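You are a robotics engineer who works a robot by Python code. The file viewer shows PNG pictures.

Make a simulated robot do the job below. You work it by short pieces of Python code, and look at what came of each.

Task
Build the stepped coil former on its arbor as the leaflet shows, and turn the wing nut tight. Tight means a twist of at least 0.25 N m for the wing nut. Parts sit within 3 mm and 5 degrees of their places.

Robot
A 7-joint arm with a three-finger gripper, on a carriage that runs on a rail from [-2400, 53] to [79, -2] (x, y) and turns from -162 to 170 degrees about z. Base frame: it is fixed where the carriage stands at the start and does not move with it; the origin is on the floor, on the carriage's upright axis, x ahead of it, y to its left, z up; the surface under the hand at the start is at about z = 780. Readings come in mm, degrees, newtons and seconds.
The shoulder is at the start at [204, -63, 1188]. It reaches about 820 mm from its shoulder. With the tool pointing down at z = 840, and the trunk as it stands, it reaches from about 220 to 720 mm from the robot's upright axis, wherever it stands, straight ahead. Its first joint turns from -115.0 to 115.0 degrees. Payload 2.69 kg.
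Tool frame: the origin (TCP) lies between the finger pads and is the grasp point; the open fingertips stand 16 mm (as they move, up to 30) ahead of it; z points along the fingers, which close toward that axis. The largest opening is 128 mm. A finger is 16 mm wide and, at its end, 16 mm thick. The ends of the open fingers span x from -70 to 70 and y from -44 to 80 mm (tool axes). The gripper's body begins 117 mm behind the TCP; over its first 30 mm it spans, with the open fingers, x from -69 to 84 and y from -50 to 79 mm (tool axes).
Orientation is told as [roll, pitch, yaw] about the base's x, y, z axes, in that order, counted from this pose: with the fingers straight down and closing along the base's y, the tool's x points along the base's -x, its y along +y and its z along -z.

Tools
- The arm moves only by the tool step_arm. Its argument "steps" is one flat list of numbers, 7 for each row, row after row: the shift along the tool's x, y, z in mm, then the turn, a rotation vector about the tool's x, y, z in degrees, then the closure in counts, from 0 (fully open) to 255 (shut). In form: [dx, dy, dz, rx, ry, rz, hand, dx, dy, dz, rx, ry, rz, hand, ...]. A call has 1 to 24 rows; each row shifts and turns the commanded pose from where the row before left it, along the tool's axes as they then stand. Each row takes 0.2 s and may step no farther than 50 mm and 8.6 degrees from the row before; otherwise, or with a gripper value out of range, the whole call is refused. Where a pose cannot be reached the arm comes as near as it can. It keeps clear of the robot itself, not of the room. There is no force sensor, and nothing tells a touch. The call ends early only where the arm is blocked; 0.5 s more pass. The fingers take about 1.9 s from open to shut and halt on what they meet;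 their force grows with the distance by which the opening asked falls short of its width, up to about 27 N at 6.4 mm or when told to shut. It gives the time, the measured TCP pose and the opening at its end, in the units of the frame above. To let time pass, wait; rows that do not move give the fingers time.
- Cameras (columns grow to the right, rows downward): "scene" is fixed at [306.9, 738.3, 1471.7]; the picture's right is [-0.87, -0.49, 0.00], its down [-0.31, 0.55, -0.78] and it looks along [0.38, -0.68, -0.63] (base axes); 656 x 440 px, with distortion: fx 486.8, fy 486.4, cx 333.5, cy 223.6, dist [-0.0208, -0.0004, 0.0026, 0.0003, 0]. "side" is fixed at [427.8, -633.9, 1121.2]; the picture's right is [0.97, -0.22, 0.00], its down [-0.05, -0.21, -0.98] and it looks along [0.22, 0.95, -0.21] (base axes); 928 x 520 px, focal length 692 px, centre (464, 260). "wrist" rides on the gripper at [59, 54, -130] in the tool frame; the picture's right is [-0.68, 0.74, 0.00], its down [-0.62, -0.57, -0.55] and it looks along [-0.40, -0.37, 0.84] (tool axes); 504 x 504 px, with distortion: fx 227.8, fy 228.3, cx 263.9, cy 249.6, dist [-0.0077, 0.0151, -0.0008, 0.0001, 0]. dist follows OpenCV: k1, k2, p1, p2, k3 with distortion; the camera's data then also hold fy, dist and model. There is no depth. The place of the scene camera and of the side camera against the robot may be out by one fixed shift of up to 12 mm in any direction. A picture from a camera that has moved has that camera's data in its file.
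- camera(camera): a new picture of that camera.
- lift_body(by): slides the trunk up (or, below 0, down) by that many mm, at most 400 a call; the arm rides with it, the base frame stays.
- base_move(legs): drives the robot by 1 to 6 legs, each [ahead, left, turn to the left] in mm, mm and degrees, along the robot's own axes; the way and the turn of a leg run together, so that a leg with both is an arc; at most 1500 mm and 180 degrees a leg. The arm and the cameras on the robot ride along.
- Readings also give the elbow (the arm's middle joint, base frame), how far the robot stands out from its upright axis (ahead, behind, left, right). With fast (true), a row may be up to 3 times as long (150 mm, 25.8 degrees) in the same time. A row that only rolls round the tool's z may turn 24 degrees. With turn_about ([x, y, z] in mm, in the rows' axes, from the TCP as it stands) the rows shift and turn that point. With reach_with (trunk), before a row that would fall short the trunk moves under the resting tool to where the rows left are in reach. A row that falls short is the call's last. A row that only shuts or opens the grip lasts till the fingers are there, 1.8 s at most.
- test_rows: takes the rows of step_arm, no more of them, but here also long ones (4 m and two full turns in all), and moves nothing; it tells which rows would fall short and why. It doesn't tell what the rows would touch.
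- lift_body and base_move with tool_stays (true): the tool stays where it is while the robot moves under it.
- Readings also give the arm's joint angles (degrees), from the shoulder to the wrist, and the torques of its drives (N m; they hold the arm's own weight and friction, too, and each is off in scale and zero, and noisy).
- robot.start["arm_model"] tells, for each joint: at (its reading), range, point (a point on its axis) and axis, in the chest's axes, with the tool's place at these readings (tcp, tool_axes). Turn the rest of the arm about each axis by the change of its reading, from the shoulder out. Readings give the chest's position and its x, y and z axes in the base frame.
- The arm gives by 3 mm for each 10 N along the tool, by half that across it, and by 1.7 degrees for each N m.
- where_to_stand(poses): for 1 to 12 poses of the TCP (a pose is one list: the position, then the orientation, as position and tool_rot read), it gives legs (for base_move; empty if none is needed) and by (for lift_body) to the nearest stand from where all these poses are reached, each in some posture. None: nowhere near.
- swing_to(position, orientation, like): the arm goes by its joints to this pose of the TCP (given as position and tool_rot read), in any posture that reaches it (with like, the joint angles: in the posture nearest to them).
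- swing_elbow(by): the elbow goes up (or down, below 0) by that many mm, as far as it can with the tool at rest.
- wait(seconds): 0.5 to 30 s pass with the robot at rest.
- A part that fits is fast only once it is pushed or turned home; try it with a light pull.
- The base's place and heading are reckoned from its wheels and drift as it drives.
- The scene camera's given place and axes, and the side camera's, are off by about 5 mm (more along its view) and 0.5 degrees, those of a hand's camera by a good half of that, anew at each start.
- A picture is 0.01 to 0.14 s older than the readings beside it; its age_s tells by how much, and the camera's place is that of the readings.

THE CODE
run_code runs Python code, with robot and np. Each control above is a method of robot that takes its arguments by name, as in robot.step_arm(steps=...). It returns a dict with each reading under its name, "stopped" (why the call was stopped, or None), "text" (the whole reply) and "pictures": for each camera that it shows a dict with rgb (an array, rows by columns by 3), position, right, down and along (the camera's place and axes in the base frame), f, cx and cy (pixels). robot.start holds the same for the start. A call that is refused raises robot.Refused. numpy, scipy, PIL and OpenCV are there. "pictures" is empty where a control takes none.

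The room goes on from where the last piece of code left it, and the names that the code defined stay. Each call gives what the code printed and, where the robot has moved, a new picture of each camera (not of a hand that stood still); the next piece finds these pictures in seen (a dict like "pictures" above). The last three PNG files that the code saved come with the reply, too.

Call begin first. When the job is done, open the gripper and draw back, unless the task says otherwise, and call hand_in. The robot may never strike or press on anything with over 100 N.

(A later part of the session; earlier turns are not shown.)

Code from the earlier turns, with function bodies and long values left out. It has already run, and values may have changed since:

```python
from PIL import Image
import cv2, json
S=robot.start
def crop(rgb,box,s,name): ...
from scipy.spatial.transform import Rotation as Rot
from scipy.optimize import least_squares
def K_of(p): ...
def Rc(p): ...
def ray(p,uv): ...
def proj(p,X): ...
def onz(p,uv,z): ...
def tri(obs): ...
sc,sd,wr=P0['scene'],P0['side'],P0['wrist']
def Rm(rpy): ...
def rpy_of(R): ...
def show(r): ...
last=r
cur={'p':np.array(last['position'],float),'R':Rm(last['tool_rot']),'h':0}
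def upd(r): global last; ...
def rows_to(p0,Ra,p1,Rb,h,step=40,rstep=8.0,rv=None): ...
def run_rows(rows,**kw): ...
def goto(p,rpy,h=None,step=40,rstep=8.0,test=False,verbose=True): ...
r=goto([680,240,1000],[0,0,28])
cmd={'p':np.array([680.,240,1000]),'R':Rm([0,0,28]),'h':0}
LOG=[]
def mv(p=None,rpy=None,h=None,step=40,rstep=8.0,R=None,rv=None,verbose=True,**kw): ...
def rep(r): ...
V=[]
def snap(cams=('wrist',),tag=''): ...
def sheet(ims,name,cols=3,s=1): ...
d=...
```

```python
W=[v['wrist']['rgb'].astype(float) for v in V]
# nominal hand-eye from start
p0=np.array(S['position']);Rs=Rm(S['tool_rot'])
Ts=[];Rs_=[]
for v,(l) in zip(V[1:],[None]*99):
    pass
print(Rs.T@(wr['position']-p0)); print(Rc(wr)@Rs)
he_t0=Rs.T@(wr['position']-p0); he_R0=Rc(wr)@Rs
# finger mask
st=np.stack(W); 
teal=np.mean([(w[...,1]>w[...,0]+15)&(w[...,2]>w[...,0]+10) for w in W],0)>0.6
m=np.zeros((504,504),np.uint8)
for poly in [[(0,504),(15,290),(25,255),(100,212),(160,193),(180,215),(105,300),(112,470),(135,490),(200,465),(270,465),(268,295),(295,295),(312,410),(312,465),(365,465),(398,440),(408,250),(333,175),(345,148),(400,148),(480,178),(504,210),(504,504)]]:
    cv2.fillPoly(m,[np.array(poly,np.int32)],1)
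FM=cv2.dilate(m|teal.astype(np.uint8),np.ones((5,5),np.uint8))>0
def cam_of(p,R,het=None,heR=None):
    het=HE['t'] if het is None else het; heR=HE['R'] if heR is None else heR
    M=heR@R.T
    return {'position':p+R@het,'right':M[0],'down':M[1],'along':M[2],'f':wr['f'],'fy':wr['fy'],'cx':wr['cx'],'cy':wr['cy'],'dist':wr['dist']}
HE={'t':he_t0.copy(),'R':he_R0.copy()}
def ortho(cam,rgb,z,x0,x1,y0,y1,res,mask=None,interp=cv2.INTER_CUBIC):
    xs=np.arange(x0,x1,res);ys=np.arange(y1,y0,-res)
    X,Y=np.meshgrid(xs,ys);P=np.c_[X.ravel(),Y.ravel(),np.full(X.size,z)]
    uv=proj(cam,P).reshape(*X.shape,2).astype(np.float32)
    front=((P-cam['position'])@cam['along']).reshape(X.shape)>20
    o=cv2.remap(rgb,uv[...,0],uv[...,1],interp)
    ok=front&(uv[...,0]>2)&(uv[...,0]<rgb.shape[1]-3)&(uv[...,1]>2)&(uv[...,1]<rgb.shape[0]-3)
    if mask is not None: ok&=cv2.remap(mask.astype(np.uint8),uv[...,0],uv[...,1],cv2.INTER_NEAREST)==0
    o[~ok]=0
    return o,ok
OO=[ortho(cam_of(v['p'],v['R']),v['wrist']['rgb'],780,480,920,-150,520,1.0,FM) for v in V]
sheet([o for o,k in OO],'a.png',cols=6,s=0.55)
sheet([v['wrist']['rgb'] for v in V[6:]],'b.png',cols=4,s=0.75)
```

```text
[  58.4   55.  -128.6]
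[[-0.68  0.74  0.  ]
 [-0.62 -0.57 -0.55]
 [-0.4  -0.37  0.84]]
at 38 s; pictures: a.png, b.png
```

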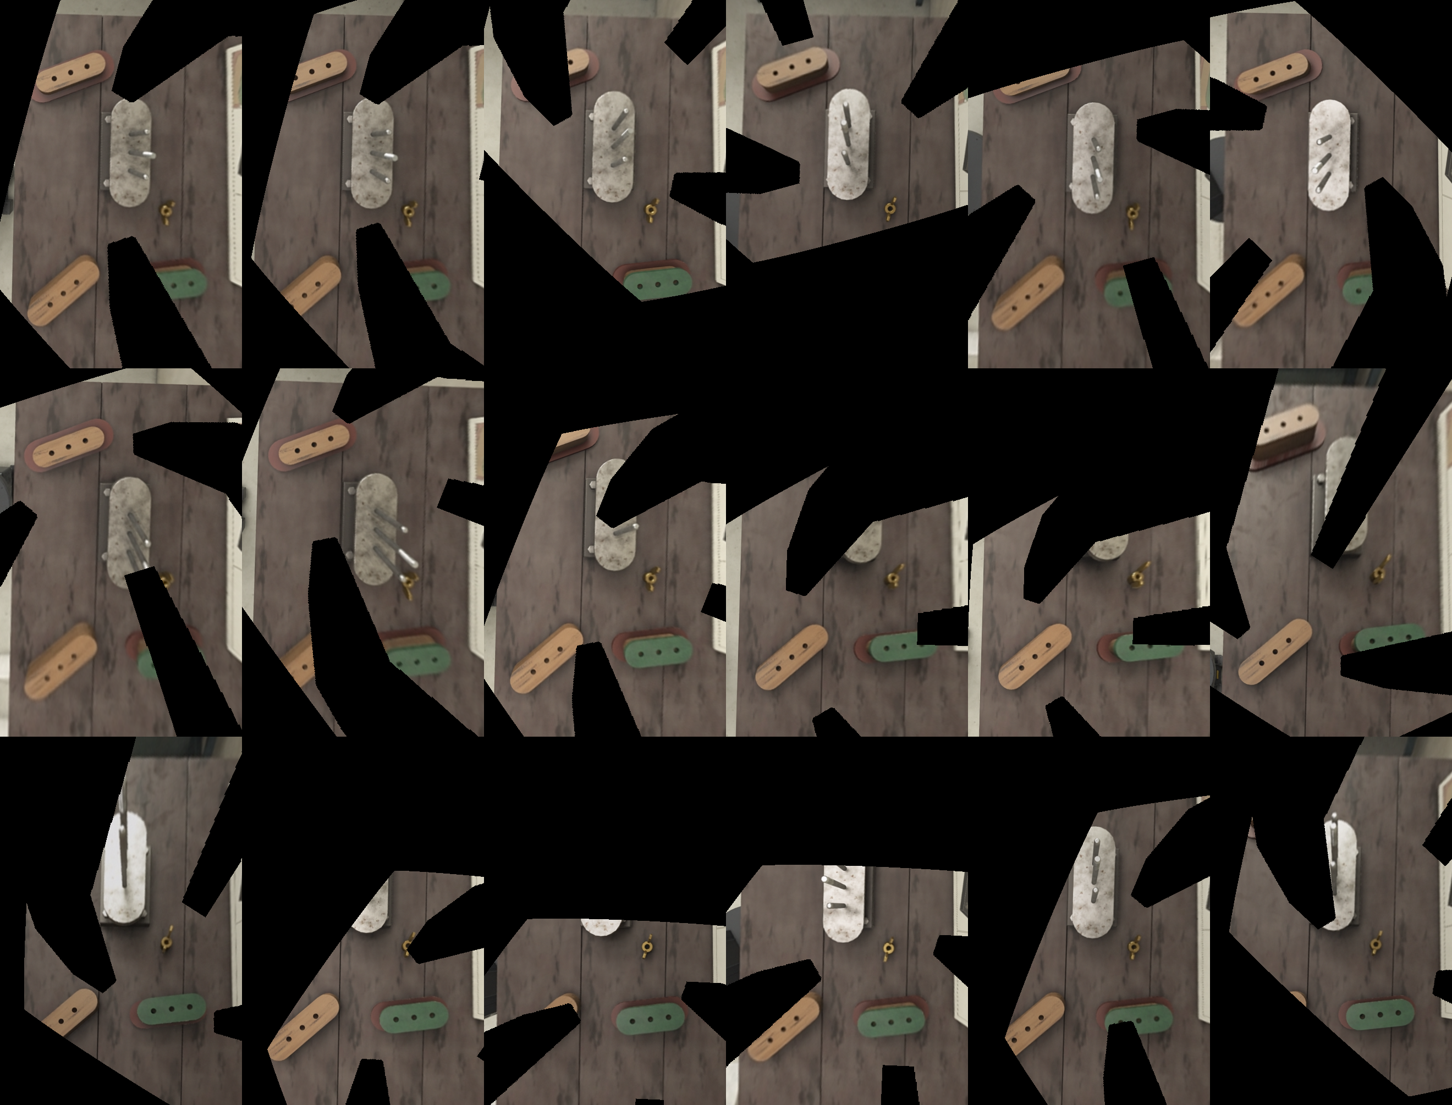

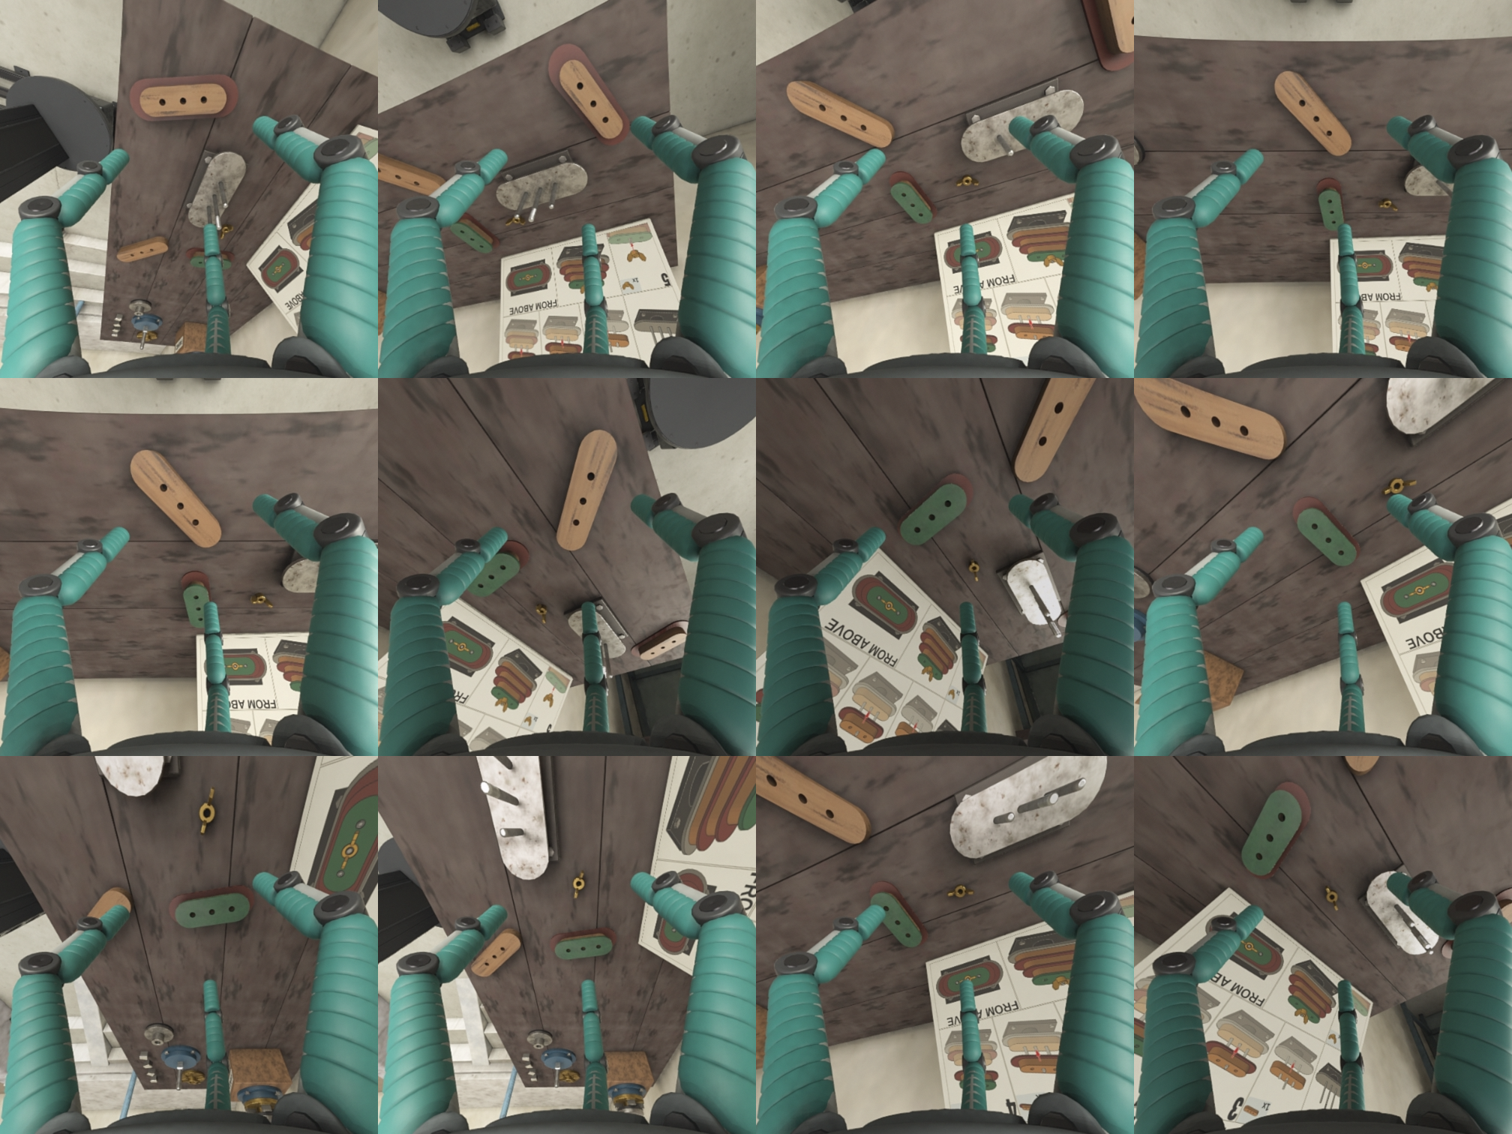

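```python
from scipy import ndimage as ndi
from scipy.sparse import lil_matrix
def plane_img(cam,rgb,O,ex,ey,nx,ny,res,mask=None):
    a,b=np.meshgrid(np.arange(nx)*res,np.arange(ny)*res)
    P=O+a.reshape(-1,1)*ex+b.reshape(-1,1)*ey
    uv=proj(cam,P).reshape(ny,nx,2).astype(np.float32)
    dep=((P-cam['position'])@cam['along']).reshape(ny,nx)
    o=cv2.remap(rgb,uv[...,0],uv[...,1],cv2.INTER_CUBIC)
    ok=(dep>20)&(uv[...,0]>3)&(uv[...,0]<rgb.shape[1]-4)&(uv[...,1]>3)&(uv[...,1]<rgb.shape[0]-4)
    if mask is not None: ok&=cv2.remap(mask.astype(np.uint8),uv[...,0],uv[...,1],cv2.INTER_NEAREST)==0
    # local resolution
    J=np.stack([np.gradient(uv,axis=1),np.gradient(uv,axis=0)],-1)
    sv=np.linalg.svd(J,compute_uv=False)[...,1]/res
    return o,ok,sv
def bp(o,ok,s1=1.0,s2=6):
    g=np.log(o.astype(float).mean(2)+10);k=ok.astype(float)
    f=lambda s: ndi.gaussian_filter(g*k,s)/(ndi.gaussian_filter(k,s)+1e-6)
    return ((f(s1)-f(s2))*k).astype(np.float32)
def subpix(c):
    j,i=np.unravel_index(np.argmax(c),c.shape)
    if i==0 or j==0 or i==c.shape[1]-1 or j==c.shape[0]-1: return None
    g=np.array([(c[j,i+1]-c[j,i-1])/2,(c[j+1,i]-c[j-1,i])/2])
    H=np.array([[c[j,i+1]+c[j,i-1]-2*c[j,i],(c[j+1,i+1]+c[j-1,i-1]-c[j+1,i-1]-c[j-1,i+1])/4],[0,c[j+1,i]+c[j-1,i]-2*c[j,i]]]);H[1,0]=H[0,1]
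    if np.linalg.det(H)<=1e-9: return None
    d=-np.linalg.solve(H,g)
    if np.abs(d).max()>1: return None
    return i+d[0],j+d[1],c[j,i]
def objmask(cam):
    # mask raised things in image
    m=np.zeros((504,504),np.uint8)
    for (cx,cy,ang,L,Wd,z1) in [(598,-3,41,80,28,806),(607,378,21,85,38,810),(786,17,7,78,36,816),(707,245,90,92,50,825),(707,245,90,40,10,910),(779,139,80,28,14,812)]:
        a=np.radians(ang);ex=np.array([np.cos(a),np.sin(a)]);ey=np.array([-ex[1],ex[0]])
        P=np.array([[*(np.array([cx,cy])+sx*L*ex+sy*Wd*ey),z] for sx in(-1,1) for sy in(-1,1) for z in(780,z1)])
        c=(P-cam['position'])@Rc(cam).T
        c[:,2]=np.maximum(c[:,2],5)
        uv=np.clip(c[:,:2]/c[:,2:]*228+[264,250],-3000,3000)
        cv2.fillConvexPoly(m,cv2.convexHull(uv.astype(np.int32)),1)
    return m>0
def tracks_plane(cams,imgs,masks,O,ex,ey,nx,ny,res,hw=14,sr=8,minres=0.4,thr=0.8,md=14):
    L=[plane_img(c,im,O,ex,ey,nx,ny,res,mk) for c,im,mk in zip(cams,imgs,masks)]
    B=[bp(o,k) for o,k,s in L]
    OK=[ndi.minimum_filter(k&(s>minres),2*(hw+2)+1) for o,k,s in L]
    best=np.argmax(np.stack([s*ok for (o,k,s),ok in zip(L,OK)]),0)
    anyok=np.sum(OK,0)>=3
    E=np.stack([cv2.cornerMinEigenVal(b,2*hw-5,3) for b in B]);E=np.take_along_axis(E,best[None],0)[0]*anyok
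    b_=hw+sr+1;E[:b_]=0;E[-b_:]=0;E[:,:b_]=0;E[:,-b_:]=0
    pk=np.argwhere((E==ndi.maximum_filter(E,md))&(E>0))
    T=[]
    for j,i in pk:
        r=best[j,i];t=B[r][j-hw:j+hw+1,i-hw:i+hw+1];obs=[]
        for k in range(len(cams)):
            if not OK[k][j,i]: continue
            if k==r: di=dj=0
            else:
                c=cv2.matchTemplate(B[k][j-hw-sr:j+hw+sr+1,i-hw-sr:i+hw+sr+1],t,cv2.TM_CCOEFF_NORMED);s=subpix(c)
                if s is None or s[2]<thr: continue
                di,dj=s[0]-sr,s[1]-sr
            obs.append((k,proj(cams[k],O+(i+di)*res*ex+(j+dj)*res*ey)[0]))
        if len(obs)>=3: T.append((O+i*res*ex+j*res*ey,obs))
    return T
cams=[cam_of(v['p'],v['R']) for v in V];imgs=[v['wrist']['rgb'] for v in V]
Tt=tracks_plane(cams,imgs,[FM|objmask(c) for c in cams],np.array([500,480,780.]),np.array([1.,0,0]),np.array([0,-1.,0]),390,700,1.0)
l0=np.array([904.75,14.4,786.6]);lx=np.array([893.2,431,786.9])-l0;lx/=np.linalg.norm(lx);ly=np.array([1053,18,1046.8])-l0;ly-=lx*(ly@lx);ly/=np.linalg.norm(ly)
Tl=tracks_plane(cams,imgs,[FM|objmask(c) for c in cams],l0,lx,ly,410,290,1.0,sr=10,md=22)
print(len(Tt),sum(len(t[1]) for t in Tt),len(Tl),sum(len(t[1]) for t in Tl))
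print(np.bincount([k for t in Tt for k,_ in t[1]]),np.bincount([k for t in Tl for k,_ in t[1]]))
```

```text
124 649 41 204
[45 46 35 35 35 37 24 33 42 33 31 37 28 39 48 28 29 44] [30 25 13  5  3  0  1 22 13  8  7 12 20  4  2  4 11 24]
at 38 s; pictures: none, as the robot has not moved
```

```python
def BA(V,T,ontable,sp=0.6,sr=0.15,spx=0.3):
    nV=len(V);nT=len(T)
    vi=np.array([k for t in T for k,_ in t[1]]);ti=np.array([j for j,t in enumerate(T) for _ in t[1]]);uv=np.array([u for t in T for _,u in t[1]])
    P=np.array([v['p'] for v in V]);RR=np.array([v['R'] for v in V]);X0=np.array([t[0] for t in T]);ont=np.array(ontable)
    K,d=K_of(wr)
    def unpack(x):
        het=he_t0+x[:3];heR=Rot.from_rotvec(x[3:6],degrees=True).as_matrix()@he_R0
        pv=x[9:9+6*nV].reshape(nV,6);X=X0+x[9+6*nV:].reshape(nT,3)
        return het,heR,x[6:9],pv,X
    def f(x):
        het,heR,pl,pv,X=unpack(x)
        Rv=Rot.from_rotvec(pv[:,3:],degrees=True).as_matrix()@RR;Pv=P+pv[:,:3]
        t=np.einsum('nji,nj->ni',Rv[vi],X[ti]-Pv[vi])-het;c=t@heR.T
        xx=c[:,0]/c[:,2];y=c[:,1]/c[:,2];r2=xx*xx+y*y;k=1+d[0]*r2+d[1]*r2*r2
        xd=xx*k+2*d[2]*xx*y+d[3]*(r2+2*xx*xx); yd=y*k+d[2]*(r2+2*y*y)+2*d[3]*xx*y
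        e=(np.c_[K[0,0]*xd+K[0,2],K[1,1]*yd+K[1,2]]-uv)/spx
        pz=(X[:,2]-780-pl[0]-pl[1]*(X[:,0]-700)/1000-pl[2]*(X[:,1]-200)/1000)*ont/0.1
        return np.r_[e.ravel(),pz,(pv/np.array([sp]*3+[sr]*3)).ravel(),x[:3]/4,x[3:6]/0.5,x[6]/10,x[7:9]/3]
    n=9+6*nV+3*nT;no=len(vi);m=2*no+nT+6*nV+9
    A=lil_matrix((m,n),dtype=int)
    for o in range(no):
        A[2*o:2*o+2,:6]=1;A[2*o:2*o+2,9+6*vi[o]:15+6*vi[o]]=1;A[2*o:2*o+2,9+6*nV+3*ti[o]:12+6*nV+3*ti[o]]=1
    for j in range(nT): A[2*no+j,6:9]=1;A[2*no+j,9+6*nV+3*j:12+6*nV+3*j]=1
    for j in range(6*nV): A[2*no+nT+j,9+j]=1
    for j in range(9): A[2*no+nT+6*nV+j,j]=1
    from scipy.optimize._numdiff import approx_derivative,group_columns
    import scipy.sparse as sps, scipy.sparse.linalg as spl
    A=A.tocsr();g=group_columns(A);x=np.zeros(n)
    for it in range(15):
        r=f(x);w=np.ones(m);e=np.linalg.norm(r[:2*no].reshape(-1,2),axis=1)
        s=2.0 if it>3 else 10
        w[:2*no]=np.repeat(1/(1+(e/s)**2),2)
        J=approx_derivative(f,x,method='2-point',abs_step=1e-4,sparsity=(A,g))
        H=(J.T@sps.diags(w)@J+sps.eye(n)*1e-6).tocsc();x=x-spl.spsolve(H,J.T@(w*r))
    C=np.linalg.inv(H.toarray())
    print('median px',np.median(e)*spx,'he',x[:6],'sd',np.sqrt(np.diag(C)[:9]),'plane',x[6:9])
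    return unpack(x)
het,heR,pl,pv,X=BA(V,Tt+Tl,[1]*len(Tt)+[0]*len(Tl))
print(het);print(pv)
```

```text
median px 0.10727515852638289 he [ 3.77  2.92 -0.17  0.5  -0.36  0.14] sd [0.27 0.28 3.7  0.05 0.06 0.07 3.71 0.97 0.84] plane [-1.61  0.04 -0.15]
[  62.17   57.92 -128.77]
[[-0.16 -0.77  1.42  0.02  0.03 -0.08]
 [ 0.53 -0.89 -0.41  0.04  0.11 -0.09]
 [-0.22  0.03 -0.29  0.11 -0.07  0.21]
 [ 0.19  0.03 -0.18  0.15 -0.14  0.11]
 [-0.01  0.47 -0.13  0.13  0.06 -0.12]
 [-0.68  0.05 -0.15  0.08  0.09 -0.2 ]
 [ 0.11 -0.11 -1.97 -0.14 -0.09  0.11]
 [-0.27  0.28 -0.27 -0.09 -0.11  0.33]
 [ 0.31 -1.62 -0.63 -0.08 -0.12  0.15]
 [-0.59  0.71 -0.02  0.36 -0.37  0.05]
 [-0.42  0.68  0.56  0.01  0.2   0.04]
 [-0.29 -0.01 -0.36 -0.2   0.03  0.03]
 [-0.    0.19  0.52 -0.03  0.44 -0.19]
 [ 0.15 -0.21 -0.58 -0.03  0.14 -0.31]
 [ 0.3   0.08  0.69  0.03  0.11 -0.4 ]
 [ 0.86  0.97  1.88  0.    0.1  -0.06]
 [ 0.42 -0.18 -0.29  0.09  0.05  0.19]
 [-0.22  0.32  0.23  0.04 -0.16  0.26]]
at 38 s; pictures: none, as the robot has not moved
```

```python
for p,o in [([690,120,960],[0,0,40]),([690,120,960],[0,-22,40]),([690,120,960],[22,0,40]),([690,120,960],[-22,0,40]),([660,120,960],[0,18,40]),([660,120,960],[0,0,40])]:
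    mv(p,o); d=snap(('wrist','side','scene'))
# readings for each view
for v in V:
    c=v['wrist'];Rr=Rc(c).T@he_R0
    v['Rr']=Rr
for v in V:
    for l in LOG[::-1]:
        if np.allclose(l[0],v['p']) and np.allclose(l[1],v['R']): v['rd']=l[3];break
tt=np.array([Rm(v['rd']['tool_rot']).T@(v['wrist']['position']-np.array(v['rd']['position'])) for v in V if 'rd' in v]);print(tt.mean(0),tt.std(0))
```

```text
cmd [690. 120. 960.] [ 0.  0. 40.] err [ 0.5 -0.8  0.5] [-0.29 -0.12 -0.1 ] chest [76.4, -2.2, 1208.8] op 128.2 q [33.4, -20.5, 46.0, 89.9, -13.8, 51.2, -38.1] t 40.0
cmd [690. 120. 960.] [  0. -22.  40.] err [-0.2 -2.5  0. ] [0.01 0.14 0.14] chest [76.9, -1.9, 1208.7] op 128.2 q [58.1, -46.8, 40.7, 109.4, 38.4, 14.8, -67.0] t 41.2
cmd [690. 120. 960.] [22.  0. 40.] err [-0.4 -2.1  0.8] [ 0.02  0.28 -0.1 ] chest [76.5, -2.2, 1208.8] op 128.2 q [38.9, -16.0, 59.6, 65.2, -4.4, 82.4, -67.7] t 42.4
cmd [690. 120. 960.] [-22.   0.  40.] err [ 1.1 -0.7  0.8] [ 0.21 -0.09 -0.1 ] chest [76.5, -2.4, 1208.8] op 128.2 q [30.6, -30.7, 43.3, 102.8, -49.4, 41.0, 9.9] t 44.1
cmd [660. 120. 960.] [ 0. 18. 40.] err [-1.7 -0.6  0. ] [ 0.14 -0.02  0.17] chest [76.3, -2.4, 1208.8] op 128.2 q [24.8, -14.6, 55.7, 72.1, -30.6, 81.8, -42.4] t 45.5
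cmd [660. 120. 960.] [ 0.  0. 40.] err [ 0.7  0.2 -0.2] [-0.19  0.23  0.1 ] chest [76.8, -2.1, 1208.7] op 128.2 q [33.4, -21.6, 42.0, 99.0, -11.9, 45.6, -35.8] t 46.6
[  58.74   54.26 -129.56] [1.01 1.2  0.95]
at 47 s; pictures: scene, wrist, side
```

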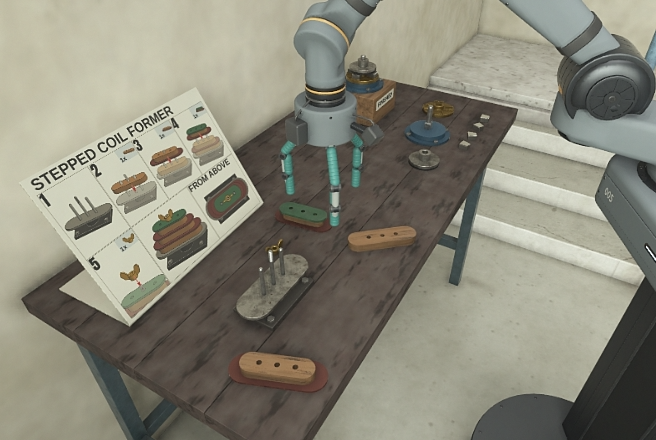

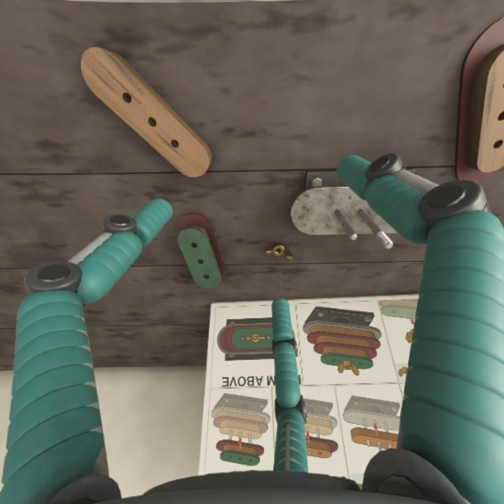

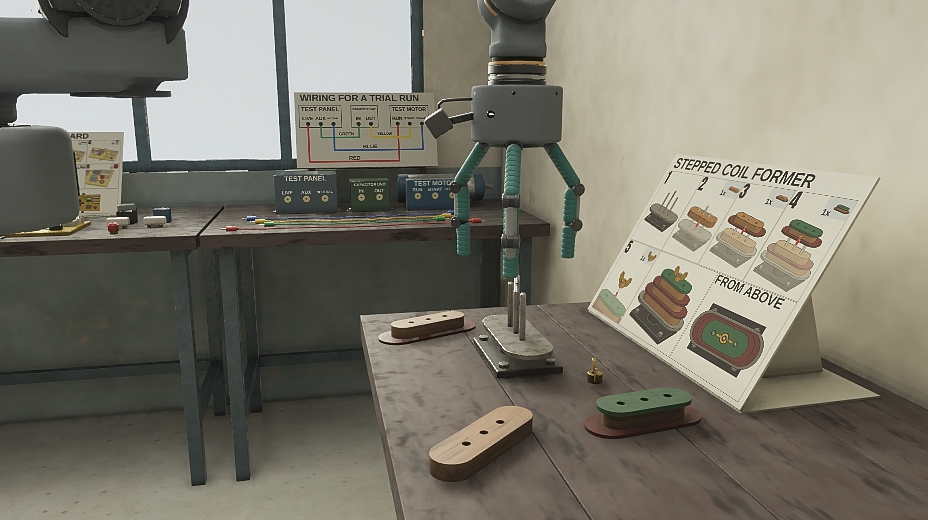

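```python
HE={'t':het.copy(),'R':heR.copy()}
cams=[cam_of(v['p'],v['R']) for v in V];imgs=[v['wrist']['rgb'] for v in V]
MK=[FM|objmask(c) for c in cams]
Tt=tracks_plane(cams,imgs,MK,np.array([500,480,778.5]),np.array([1.,0,0]),np.array([0,-1.,0]),390,700,1.0,sr=5,md=10,hw=12)
Tl=tracks_plane(cams,imgs,MK,l0,lx,ly,410,290,1.0,sr=10,md=18)
print(len(Tt),len(Tl))
het,heR,pl,pv,X=BA(V,Tt+Tl,[1]*len(Tt)+[0]*len(Tl),sr=0.2)
print(het);print(pv)
HE={'t':het.copy(),'R':heR.copy()}
for v,q in zip(V,pv):
    v['pt']=v['p']+q[:3];v['Rt']=Rot.from_rotvec(q[3:],degrees=True).as_matrix()@v['R'];v['cam']=cam_of(v['pt'],v['Rt'])
ZT=780+pl[0];print(ZT)
```

```text
265 57
median px 0.11136644210688208 he [ 3.79  2.82 -2.17  0.5  -0.38  0.1 ] sd [0.26 0.26 0.84 0.05 0.06 0.07 0.85 0.94 0.83] plane [ 0.58 -0.85  0.07]
[  62.2    57.82 -130.77]
[[-0.15 -0.7   1.55 -0.02  0.07 -0.09]
 [ 0.39 -0.91 -0.41  0.    0.12 -0.09]
 [-0.49  0.04 -0.38  0.08 -0.14  0.2 ]
 [ 0.3  -0.11 -0.02  0.2  -0.13  0.1 ]
 [-0.02  0.36  0.04  0.17  0.13 -0.1 ]
 [-0.95 -0.18 -0.03  0.16  0.06 -0.21]
 [-0.02  0.14 -2.28 -0.22 -0.11  0.09]
 [-0.06  0.45 -0.25 -0.17 -0.06  0.3 ]
 [ 0.13 -1.57 -0.67 -0.11 -0.12  0.14]
 [-0.66  0.58 -0.06  0.41 -0.36  0.05]
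 [-0.54  0.77  0.61 -0.    0.22  0.04]
 [-0.4   0.15 -0.27 -0.22  0.03  0.02]
 [ 0.03  0.18  0.64 -0.01  0.49 -0.2 ]
 [ 0.1  -0.31 -0.48  0.01  0.22 -0.32]
 [ 0.2   0.07  0.73  0.05  0.17 -0.4 ]
 [ 0.96  1.08  2.09 -0.03  0.19 -0.09]
 [ 0.34 -0.32 -0.24  0.1   0.08  0.2 ]
 [-0.33  0.21  0.29  0.06 -0.16  0.27]
 [-0.37 -0.2   0.1  -0.11 -0.28 -0.14]
 [ 0.46 -0.1  -1.13 -0.06 -0.04  0.15]
 [-0.03 -0.31  0.23  0.17  0.19 -0.05]
 [-0.01  0.07 -0.11  0.35 -0.16  0.03]
 [-0.24  0.22  0.24  0.15 -0.05  0.19]
 [ 1.36  0.41 -0.2  -0.02  0.13  0.06]]
780.5845913212321
at 47 s; pictures: none, as the robot has not moved
```

```python
def stadium(cx,cy,ang,L,r,z,n=80):
    # L total length, r half width ; returns pts, normals
    a=np.radians(ang);ex=np.array([np.cos(a),np.sin(a),0]);ey=np.array([-ex[1],ex[0],0]);h=L/2-r
    m=n//4;t=(np.arange(m)+.5)/m;pts=[];nn=[]
    for s in(1,-1):
        pts+= [s*(ex*h*(1-2*u)+ey*r) for u in t];nn+=[s*ey]*m
        for u in t:
            d=s*(np.sin(np.pi*u)*ex-np.cos(np.pi*u)*ey);pts.append(s*ex*h+r*d);nn.append(d)
    return np.array(pts)+[cx,cy,z],np.array(nn)
def circle(cx,cy,r,z,n=16):
    t=np.arange(n)*2*np.pi/n;d=np.c_[np.cos(t),np.sin(t),0*t]
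    return d*r+[cx,cy,z],d
def edges(cam,rgb,P,N,sr=4,mask=None,ming=6,pol=0):
    uv=proj(cam,P);T=np.cross([0,0,1.],N)
    tv=proj(cam,P+T*0.2)-uv;tv/=np.linalg.norm(tv,axis=1)[:,None];nv=np.c_[tv[:,1],-tv[:,0]]
    nv*=np.sign(np.sum(nv*(proj(cam,P+N*0.2)-uv),1))[:,None]
    s=np.arange(-sr,sr+.01,0.25)
    g=(uv[:,None]+nv[:,None]*s[None,:,None]).astype(np.float32)
    pr=0
    for o in(-.7,0,.7): pr=pr+cv2.remap(rgb.astype(np.float32),g[...,0]+np.float32(o)*tv[:,None,0].astype(np.float32),g[...,1]+np.float32(o)*tv[:,None,1].astype(np.float32),cv2.INTER_CUBIC)/3
    d=ndi.gaussian_filter1d(pr,2.0,axis=1,order=1,mode='nearest')*4
    G=np.linalg.norm(d,axis=2) if pol==0 else np.maximum(0,pol*d.sum(2)/1.73)
    k=np.argmax(G[:,1:-1],1)+1;ii=np.arange(len(P))
    a,b,c=G[ii,k-1],G[ii,k],G[ii,k+1];off=s[k]+0.25*np.clip((a-c)/(2*(a-2*b+c)-1e-9),-1,1)
    H,Wd=rgb.shape[:2]
    ok=(b>ming)&(k>1)&(k<len(s)-2)&(uv[:,0]>4)&(uv[:,0]<Wd-5)&(uv[:,1]>4)&(uv[:,1]<H-5)&((P-cam['position'])@cam['along']>20)
    if mask is not None: ok&=~mask[np.clip(uv[:,1].round().astype(int),0,H-1),np.clip(uv[:,0].round().astype(int),0,Wd-1)]
    return uv+nv*off[:,None],nv,ok
def fit(model,x0,views,srs=(6,4,3,2,2),pol=0,prior=None,verbose=True,ming=6):
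    x=np.array(x0,float)
    for sr in srs:
        P,N=model(x);E=[edges(c,im,P,N,sr,mk,pol=pol,ming=ming) for c,im,mk in views]
        def f(x):
            P,N=model(x)
            r=np.concatenate([np.sum((proj(c,P[ok])-u[ok])*n[ok],1) for (c,_,_),(u,n,ok) in zip(views,E) if ok.any()])
            return r if prior is None else np.r_[r,(x-x0)/prior*0.3]
        s=least_squares(f,x,loss='cauchy',f_scale=0.3 if sr<4 else 0.8);x=s.x
    if verbose: print('fit',x,'n',len(s.fun),'med',np.median(np.abs(s.fun)).round(2))
    return x
def holes(x,r=None):
    cx,cy,ang,z,d1,d2,r1,r2,r3=x;a=np.radians(ang)
    L=[circle(cx+s*np.cos(a),cy+s*np.sin(a),rr,z) for s,rr in((-d1,r1),(0,r2),(d2,r3))]
    return np.vstack([l[0] for l in L]),np.vstack([l[1] for l in L])
def near(c,dmax=330):
    return [(v['cam'],v['wrist']['rgb'],FM) for v in V if 'cam' in v and np.linalg.norm(v['cam']['position']-c)<dmax]
for nm,c in (('A',(598,-3,803)),('B',(607,378,806)),('C',(786,17,812)),('R',(707,245,815))):
    ims=[]
    vs=sorted(near(np.array(c),400),key=lambda t:np.linalg.norm(t[0]['position']-c))
    for cam,im,mk in vs:
        o,ok=ortho(cam,im,c[2],c[0]-95,c[0]+95,c[1]-95,c[1]+95,0.5)
        if ok[150:230,150:230].all(): ims.append(o)
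    globals()['I'+nm]=ims[:4]
sheet(IA+IB+IC+IR,'a.png',cols=4)
```

```text
at 47 s; pictures: a.png
```

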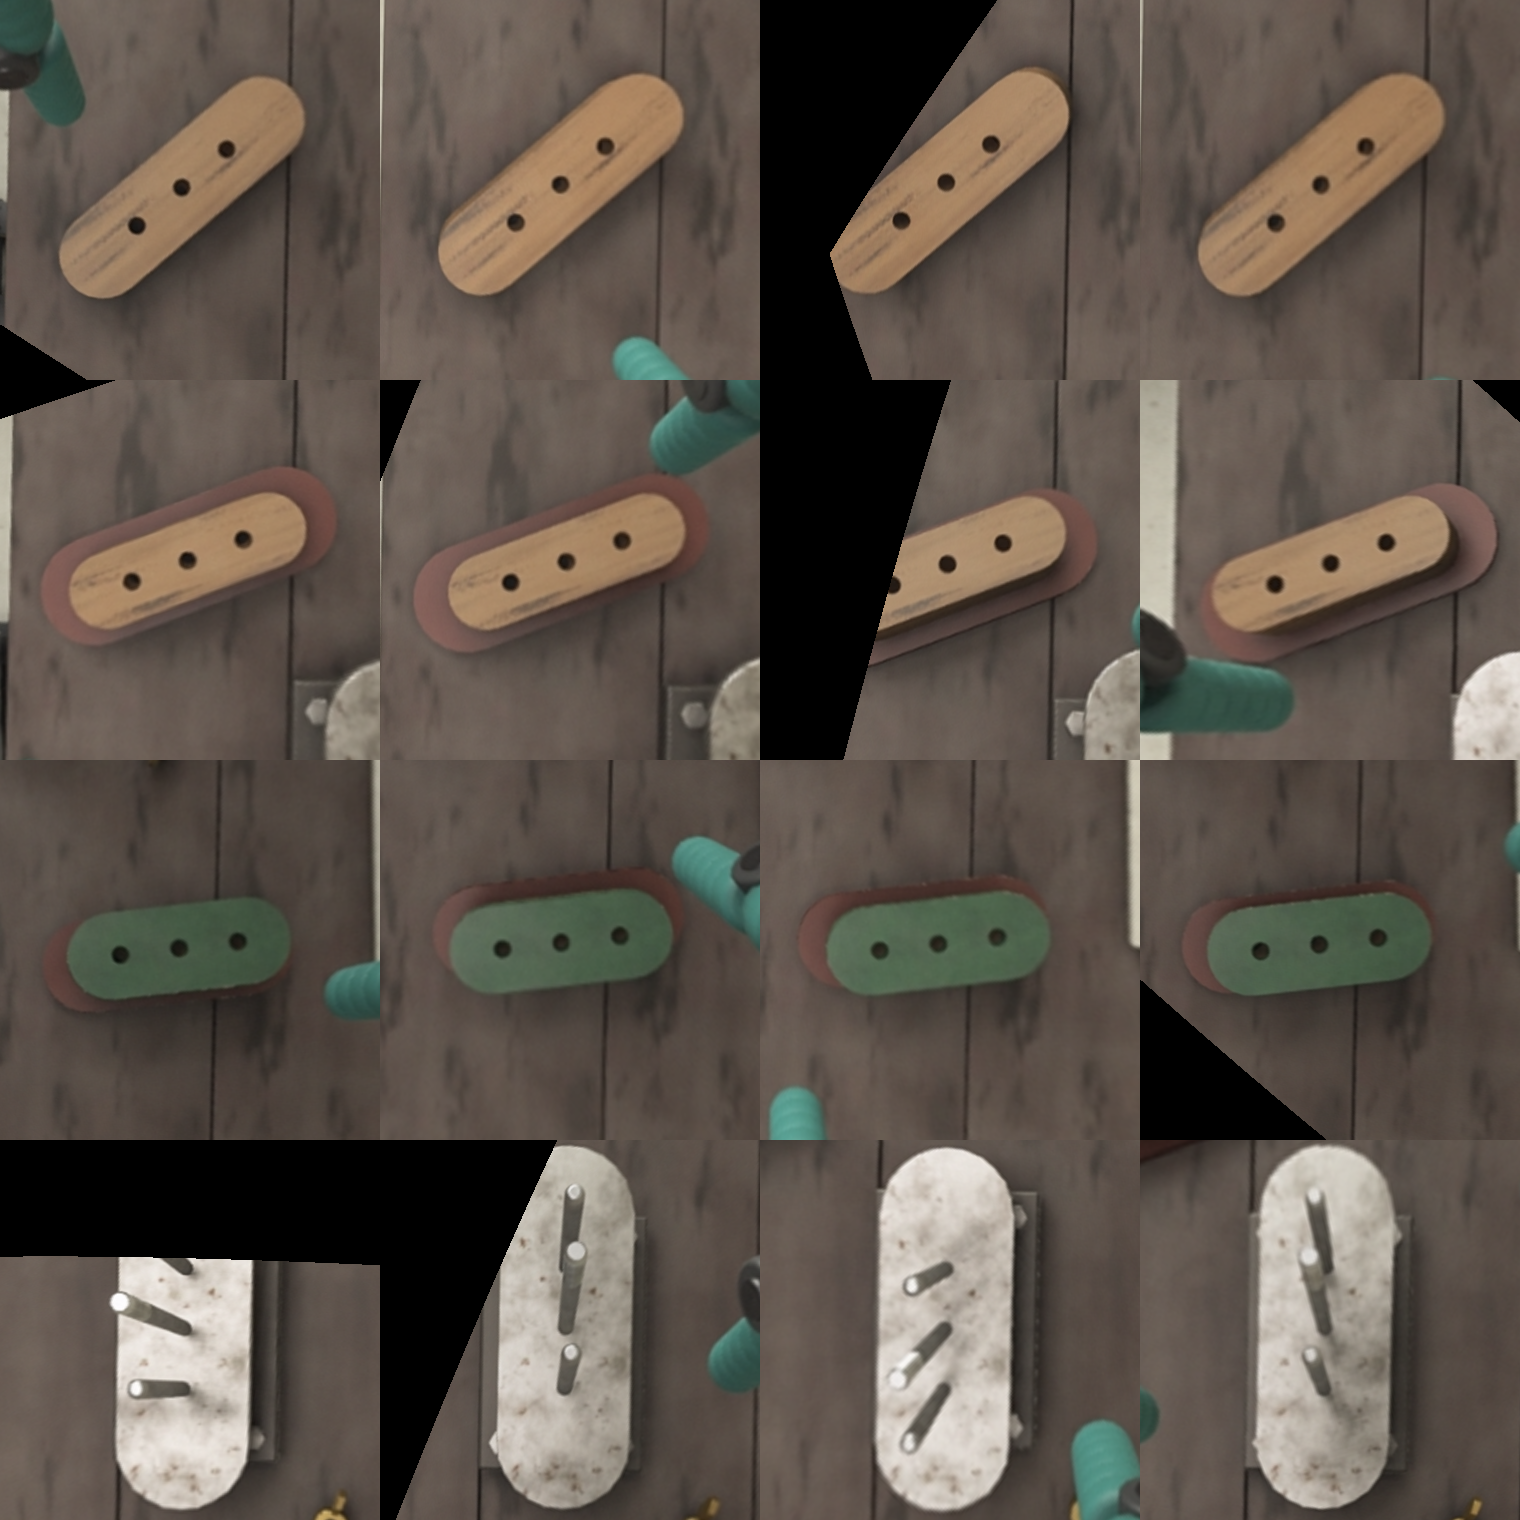

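```python
xA=fit(holes,[593.5,-0.5,40.5,801,30,30,4.4,4.4,4.4],near(np.array([594,0,800])),pol=1)
xB=fit(holes,[605.5,382,20.5,804,30,30,4.4,4.4,4.4],near(np.array([606,382,800])),pol=1)
xC=fit(holes,[780.5,20,6.5,809,30,30,4.4,4.4,4.4],near(np.array([780,20,800])),pol=1)
st=lambda x: stadium(*x)
sA=fit(st,[xA[0],xA[1],xA[2],146,22,xA[3]],near(np.array([594,0,800])),srs=(4,3,2))
sB=fit(st,[xB[0],xB[1],xB[2],124,20,xB[3]],near(np.array([606,382,800])),srs=(4,3,2))
sB2=fit(st,[xB[0],xB[1],xB[2],154,26,783],near(np.array([606,382,800])),srs=(4,3,2),ming=3)
sC=fit(st,[xC[0],xC[1],xC[2],112,22,xC[3]],near(np.array([780,20,800])),srs=(4,3,2))
sC2=fit(st,[xC[0],xC[1],xC[2],130,25,783],near(np.array([780,20,800])),srs=(4,3,2),ming=3)
sR=fit(st,[704,246,89.5,182,33,815],near(np.array([704,246,815])),pol=-1)
```

```text
fit [594.14  -0.53  40.47 798.63  29.97  29.99   4.41   4.41   4.36] n 430 med 0.07
fit [605.46 382.4   20.66 802.86  30.06  30.04   4.34   4.37   4.35] n 139 med 0.06
fit [781.57  19.05   6.44 807.7   30.03  30.09   4.38   4.38   4.38] n 280 med 0.06
fit [594.19  -0.51  40.42 149.92  22.14 798.52] n 706 med 0.09
fit [605.49 382.47  20.62 125.15  19.19 802.66] n 250 med 0.07
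fit [599.19 380.14  20.66 152.49  29.1  784.71] n 241 med 0.14
fit [781.68  19.2    6.37 114.28  22.44 807.05] n 431 med 0.21
fit [781.1   19.03   6.47 138.45  27.27 787.54] n 358 med 0.47
fit [704.34 246.13  88.81 180.34  33.12 816.47] n 1013 med 0.14
at 47 s; pictures: none, as the robot has not moved
```

```python
def adj(c,q):
    M=Rot.from_rotvec(q[3:6],degrees=True).as_matrix()@Rc(c);d=dict(c);d.update(position=np.array(c['position'])+q[:3],right=M[0],down=M[1],along=M[2]);return d
def avg(cn,idx): return np.median(np.stack([V[i][cn]['rgb'] for i in idx]),0).astype(np.uint8)
SDm=avg('side',range(len(V)));SCm=avg('scene',range(len(V)))
def hc(x):
    a=np.radians(x[2]);return np.array([[x[0]+s*np.cos(a),x[1]+s*np.sin(a),x[3]] for s in(-30,0,30)])
Hs=np.vstack([hc(xA),hc(xB),hc(xC)])
uvs=np.array([(466.5,443.7),(483.7,432.2),(500,422),(411.3,322.3),(428,319),(444.3,316),(620.8,403),(644,399.3),(667.3,395.5)])-0.5
uvc=np.array([(395.8,233.6),(382.4,235.4),(368.8,237),(295.4,367),(277,365),(259,362.4),(315,214.4),(303,211),(291,208)])-0.5
def calib(c,im,uv):
    q=least_squares(lambda q:np.r_[(proj(adj(c,q),Hs)-uv).ravel()/0.4,q[:3]/10,q[3:]/0.6],np.zeros(6)).x
    # refine with table texture
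    return q
qs=calib(sd,SDm,uvs);qc=calib(sc,SCm,uvc);print(qs,qc)
# table map
MX0,MY1,MN=500,480,(390,700)
num=0;den=0
for v,mk in zip(V,MK):
    o,ok,sv=plane_img(v['cam'],v['wrist']['rgb'],np.array([MX0,MY1,ZT]),np.array([1.,0,0]),np.array([0,-1.,0]),*MN,1.0,mk)
    w=ndi.minimum_filter(ok,5)*sv**4;num=num+bp(o,ok)*w;den=den+w
MAP=(num/(den+1e-9)).astype(np.float32);MAPok=den>1e-3
def match_map(cam,rgb,mask,hw=14,sr=5,thr=0.7,minres=0.25):
    o,ok,sv=plane_img(cam,rgb,np.array([MX0,MY1,ZT]),np.array([1.,0,0]),np.array([0,-1.,0]),*MN,1.0,mask)
    b=bp(o,ok);OK=ndi.minimum_filter(ok&(sv>minres)&MAPok,2*hw+3)
    E=cv2.cornerMinEigenVal(MAP,2*hw-5,3)*OK;b_=hw+sr+1;E[:b_]=0;E[-b_:]=0;E[:,:b_]=0;E[:,-b_:]=0
    Xs=[];U=[]
    for j,i in np.argwhere((E==ndi.maximum_filter(E,9))&(E>0)):
        s=subpix(cv2.matchTemplate(b[j-hw-sr:j+hw+sr+1,i-hw-sr:i+hw+sr+1],MAP[j-hw:j+hw+1,i-hw:i+hw+1],cv2.TM_CCOEFF_NORMED))
        if s is None or s[2]<thr: continue
        Xs.append([MX0+i,MY1-j,ZT]);U.append(proj(cam,[MX0+i+s[0]-sr,MY1-(j+s[1]-sr),ZT])[0])
    return np.array(Xs),np.array(U)
def calib2(c,im,uv,q):
    for it in range(2):
        Xs,U=match_map(adj(c,q),im,None);
        s=least_squares(lambda q:np.r_[(proj(adj(c,q),Hs)-uv).ravel()/0.4,(proj(adj(c,q),Xs)-U).ravel()/0.3,q[:3]/10,q[3:]/0.6],q,loss='cauchy');q=s.x
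        print(len(Xs),q,np.median(np.abs(s.fun)),(proj(adj(c,q),Hs)-uv).ravel())
    return adj(c,q)
SD=calib2(sd,SDm,uvs,qs);SC=calib2(sc,SCm,uvc,qc)
crop(SDm,(470,265,620,395),8,'a.png')
sheet([Image.fromarray(V[i]['wrist']['rgb']).crop(b).resize((750,750),Image.BICUBIC) for i,b in((15,(110,0,235,125)),(16,(305,0,430,125)),(5,(205,125,330,250)),(1,(205,125,330,250)))],'b.png',cols=2)
```

```text
[-0.25  5.59 -2.27  0.07 -0.23 -0.05] [-7.95 10.89 -1.13 -0.07 -0.44 -0.21]
92 [-0.09  6.31 -2.15  0.09 -0.21 -0.03] 0.3506611549668919 [-0.05  0.02  0.23  0.29  0.27 -0.01 -0.1  -0.11  0.16 -0.05  0.31 -0.2  -0.04  0.13  0.46  0.05  0.25  0.16]
93 [-0.1   6.29 -2.12  0.09 -0.21 -0.02] 0.3555696377032822 [-0.05  0.02  0.23  0.29  0.27 -0.01 -0.1  -0.12  0.17 -0.06  0.32 -0.2  -0.05  0.14  0.45  0.05  0.25  0.17]
165 [-9.69 11.28  0.17 -0.07 -0.36 -0.24] 0.2923361115716716 [-0.07  0.06 -0.08  0.02 -0.02  0.2  -0.09  0.02  0.1  -0.31  0.06 -0.03  0.25 -0.07  0.12  0.21  0.19  0.15]
168 [-9.63 11.33  0.16 -0.07 -0.37 -0.23] 0.2922887549815793 [-0.07  0.06 -0.08  0.02 -0.02  0.2  -0.09  0.02  0.11 -0.31  0.07 -0.03  0.25 -0.07  0.12  0.21  0.19  0.15]
at 47 s; pictures: a.png, b.png
```

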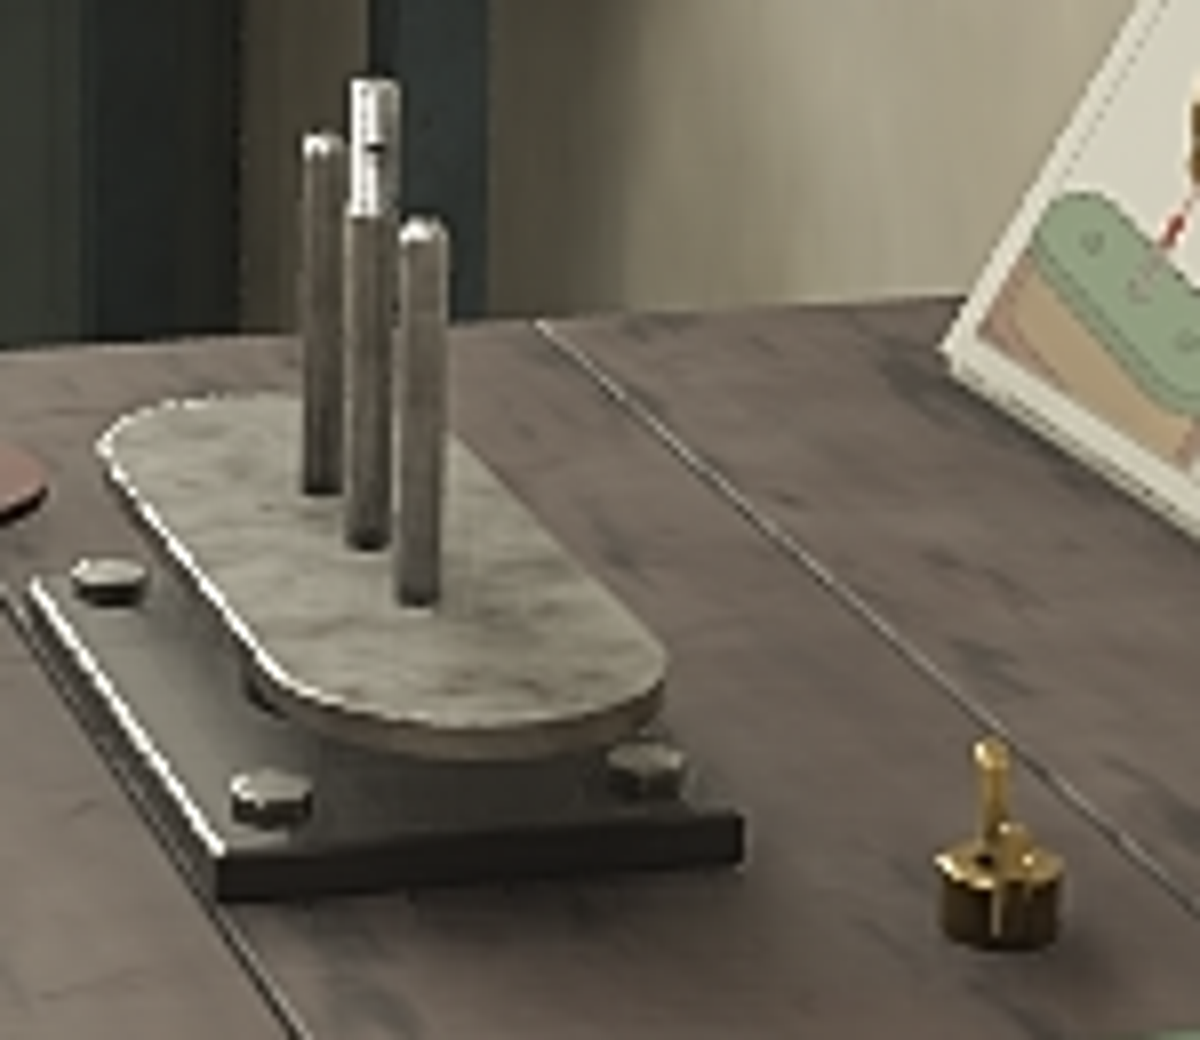

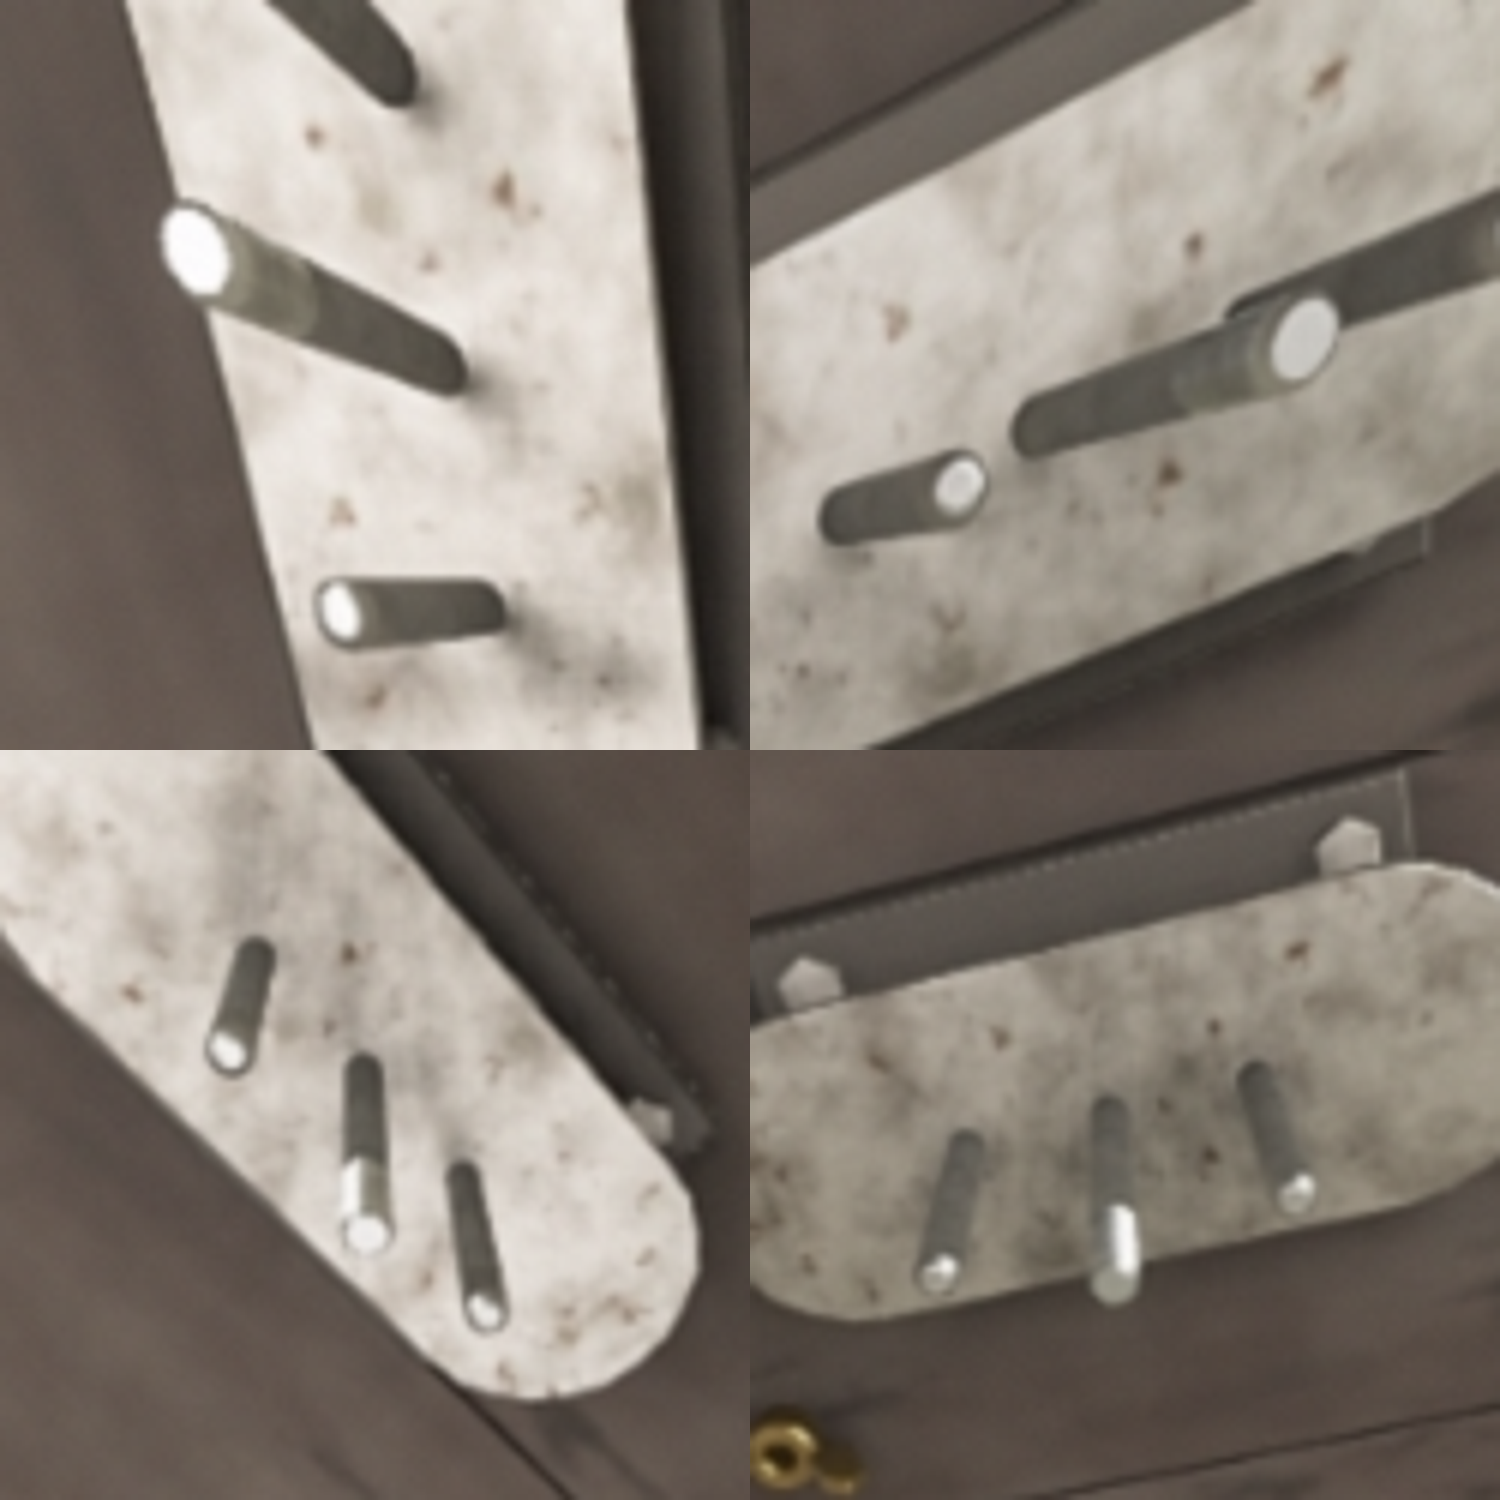

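```python
def px(b,s,x,y): return (b[0]+(x+.5)/s-.5,b[1]+(y+.5)/s-.5)
c15,c16,c5,c1=[V[i]['cam'] for i in(15,16,5,1)]
stud=tri([(c15,px((110,0),6,196,249)),(c16,px((305,0),6,1304-750,339)),(c5,px((205,125),6,367,1236-750)),(c1,px((205,125),6,1114-750,1283-750)),(SD,px((470,265),8,376,84))]);print(stud)
p1=tri([(c15,px((110,0),6,341,611)),(c16,px((305,0),6,960-750,485)),(c5,px((205,125),6,486,1311-750)),(c1,px((205,125),6,940-750,1274-750)),(SD,px((470,265),8,424,222))]);print(p1)
p2=tri([(c5,px((205,125),6,229,1053-750)),(c1,px((205,125),6,1297-750,1194-750)),(SD,px((470,265),8,323,136))]);print(p2)
def zon(c,uv,xy):
    v=ray(c,uv)[0];o=c['position'];t=((np.array(xy)-o[:2])@v[:2])/(v[:2]@v[:2]);return o+t*v
print('thread start',zon(SD,px((470,265),8,372,214),(704.3,242.2)),'base',zon(SD,px((470,265),8,368,550),(704.3,242.2)))
print('width',(398-351)/8*np.dot(stud[0]-SD['position'],SD['along'])/691.5)
ims=[]
for i in (3,14,15,16,17,13,2,20):
    v=V[i];u=proj(v['cam'],[776,143,792])[0];b=(int(u[0])-36,int(u[1])-36,int(u[0])+36,int(u[1])+36);print(i,b)
    ims.append(Image.fromarray(v['wrist']['rgb']).crop(b).resize((360,360),Image.BICUBIC))
sheet(ims,'a.png',cols=4)
```

```text
(array([704.33, 245.9 , 898.66]), [array([ 0.1, -0. ]), array([-0.5,  0.3]), array([-0.2, -0.3]), array([-0.2,  0.2]), array([-0.2, -0.1])])
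(array([703.73, 216.43, 881.43]), [array([-0.2, -0.6]), array([0.3, 0.3]), array([-0.3,  0.5]), array([-0.2,  0.6]), array([-0.2,  0.4])])
(array([704.64, 276.27, 881.69]), [array([-0.5,  0.2]), array([-0.1,  0.5]), array([0. , 0.2])])
thread start [703.2  242.55 876.6 ] base [703.48 242.46 816.74]
width 7.982010357136753
3 (181, 19, 253, 91)
14 (238, 35, 310, 107)
15 (230, 131, 302, 203)
16 (237, 142, 309, 214)
17 (229, 152, 301, 224)
13 (316, 105, 388, 177)
2 (125, 123, 197, 195)
20 (214, 229, 286, 301)
at 47 s; pictures: a.png
```

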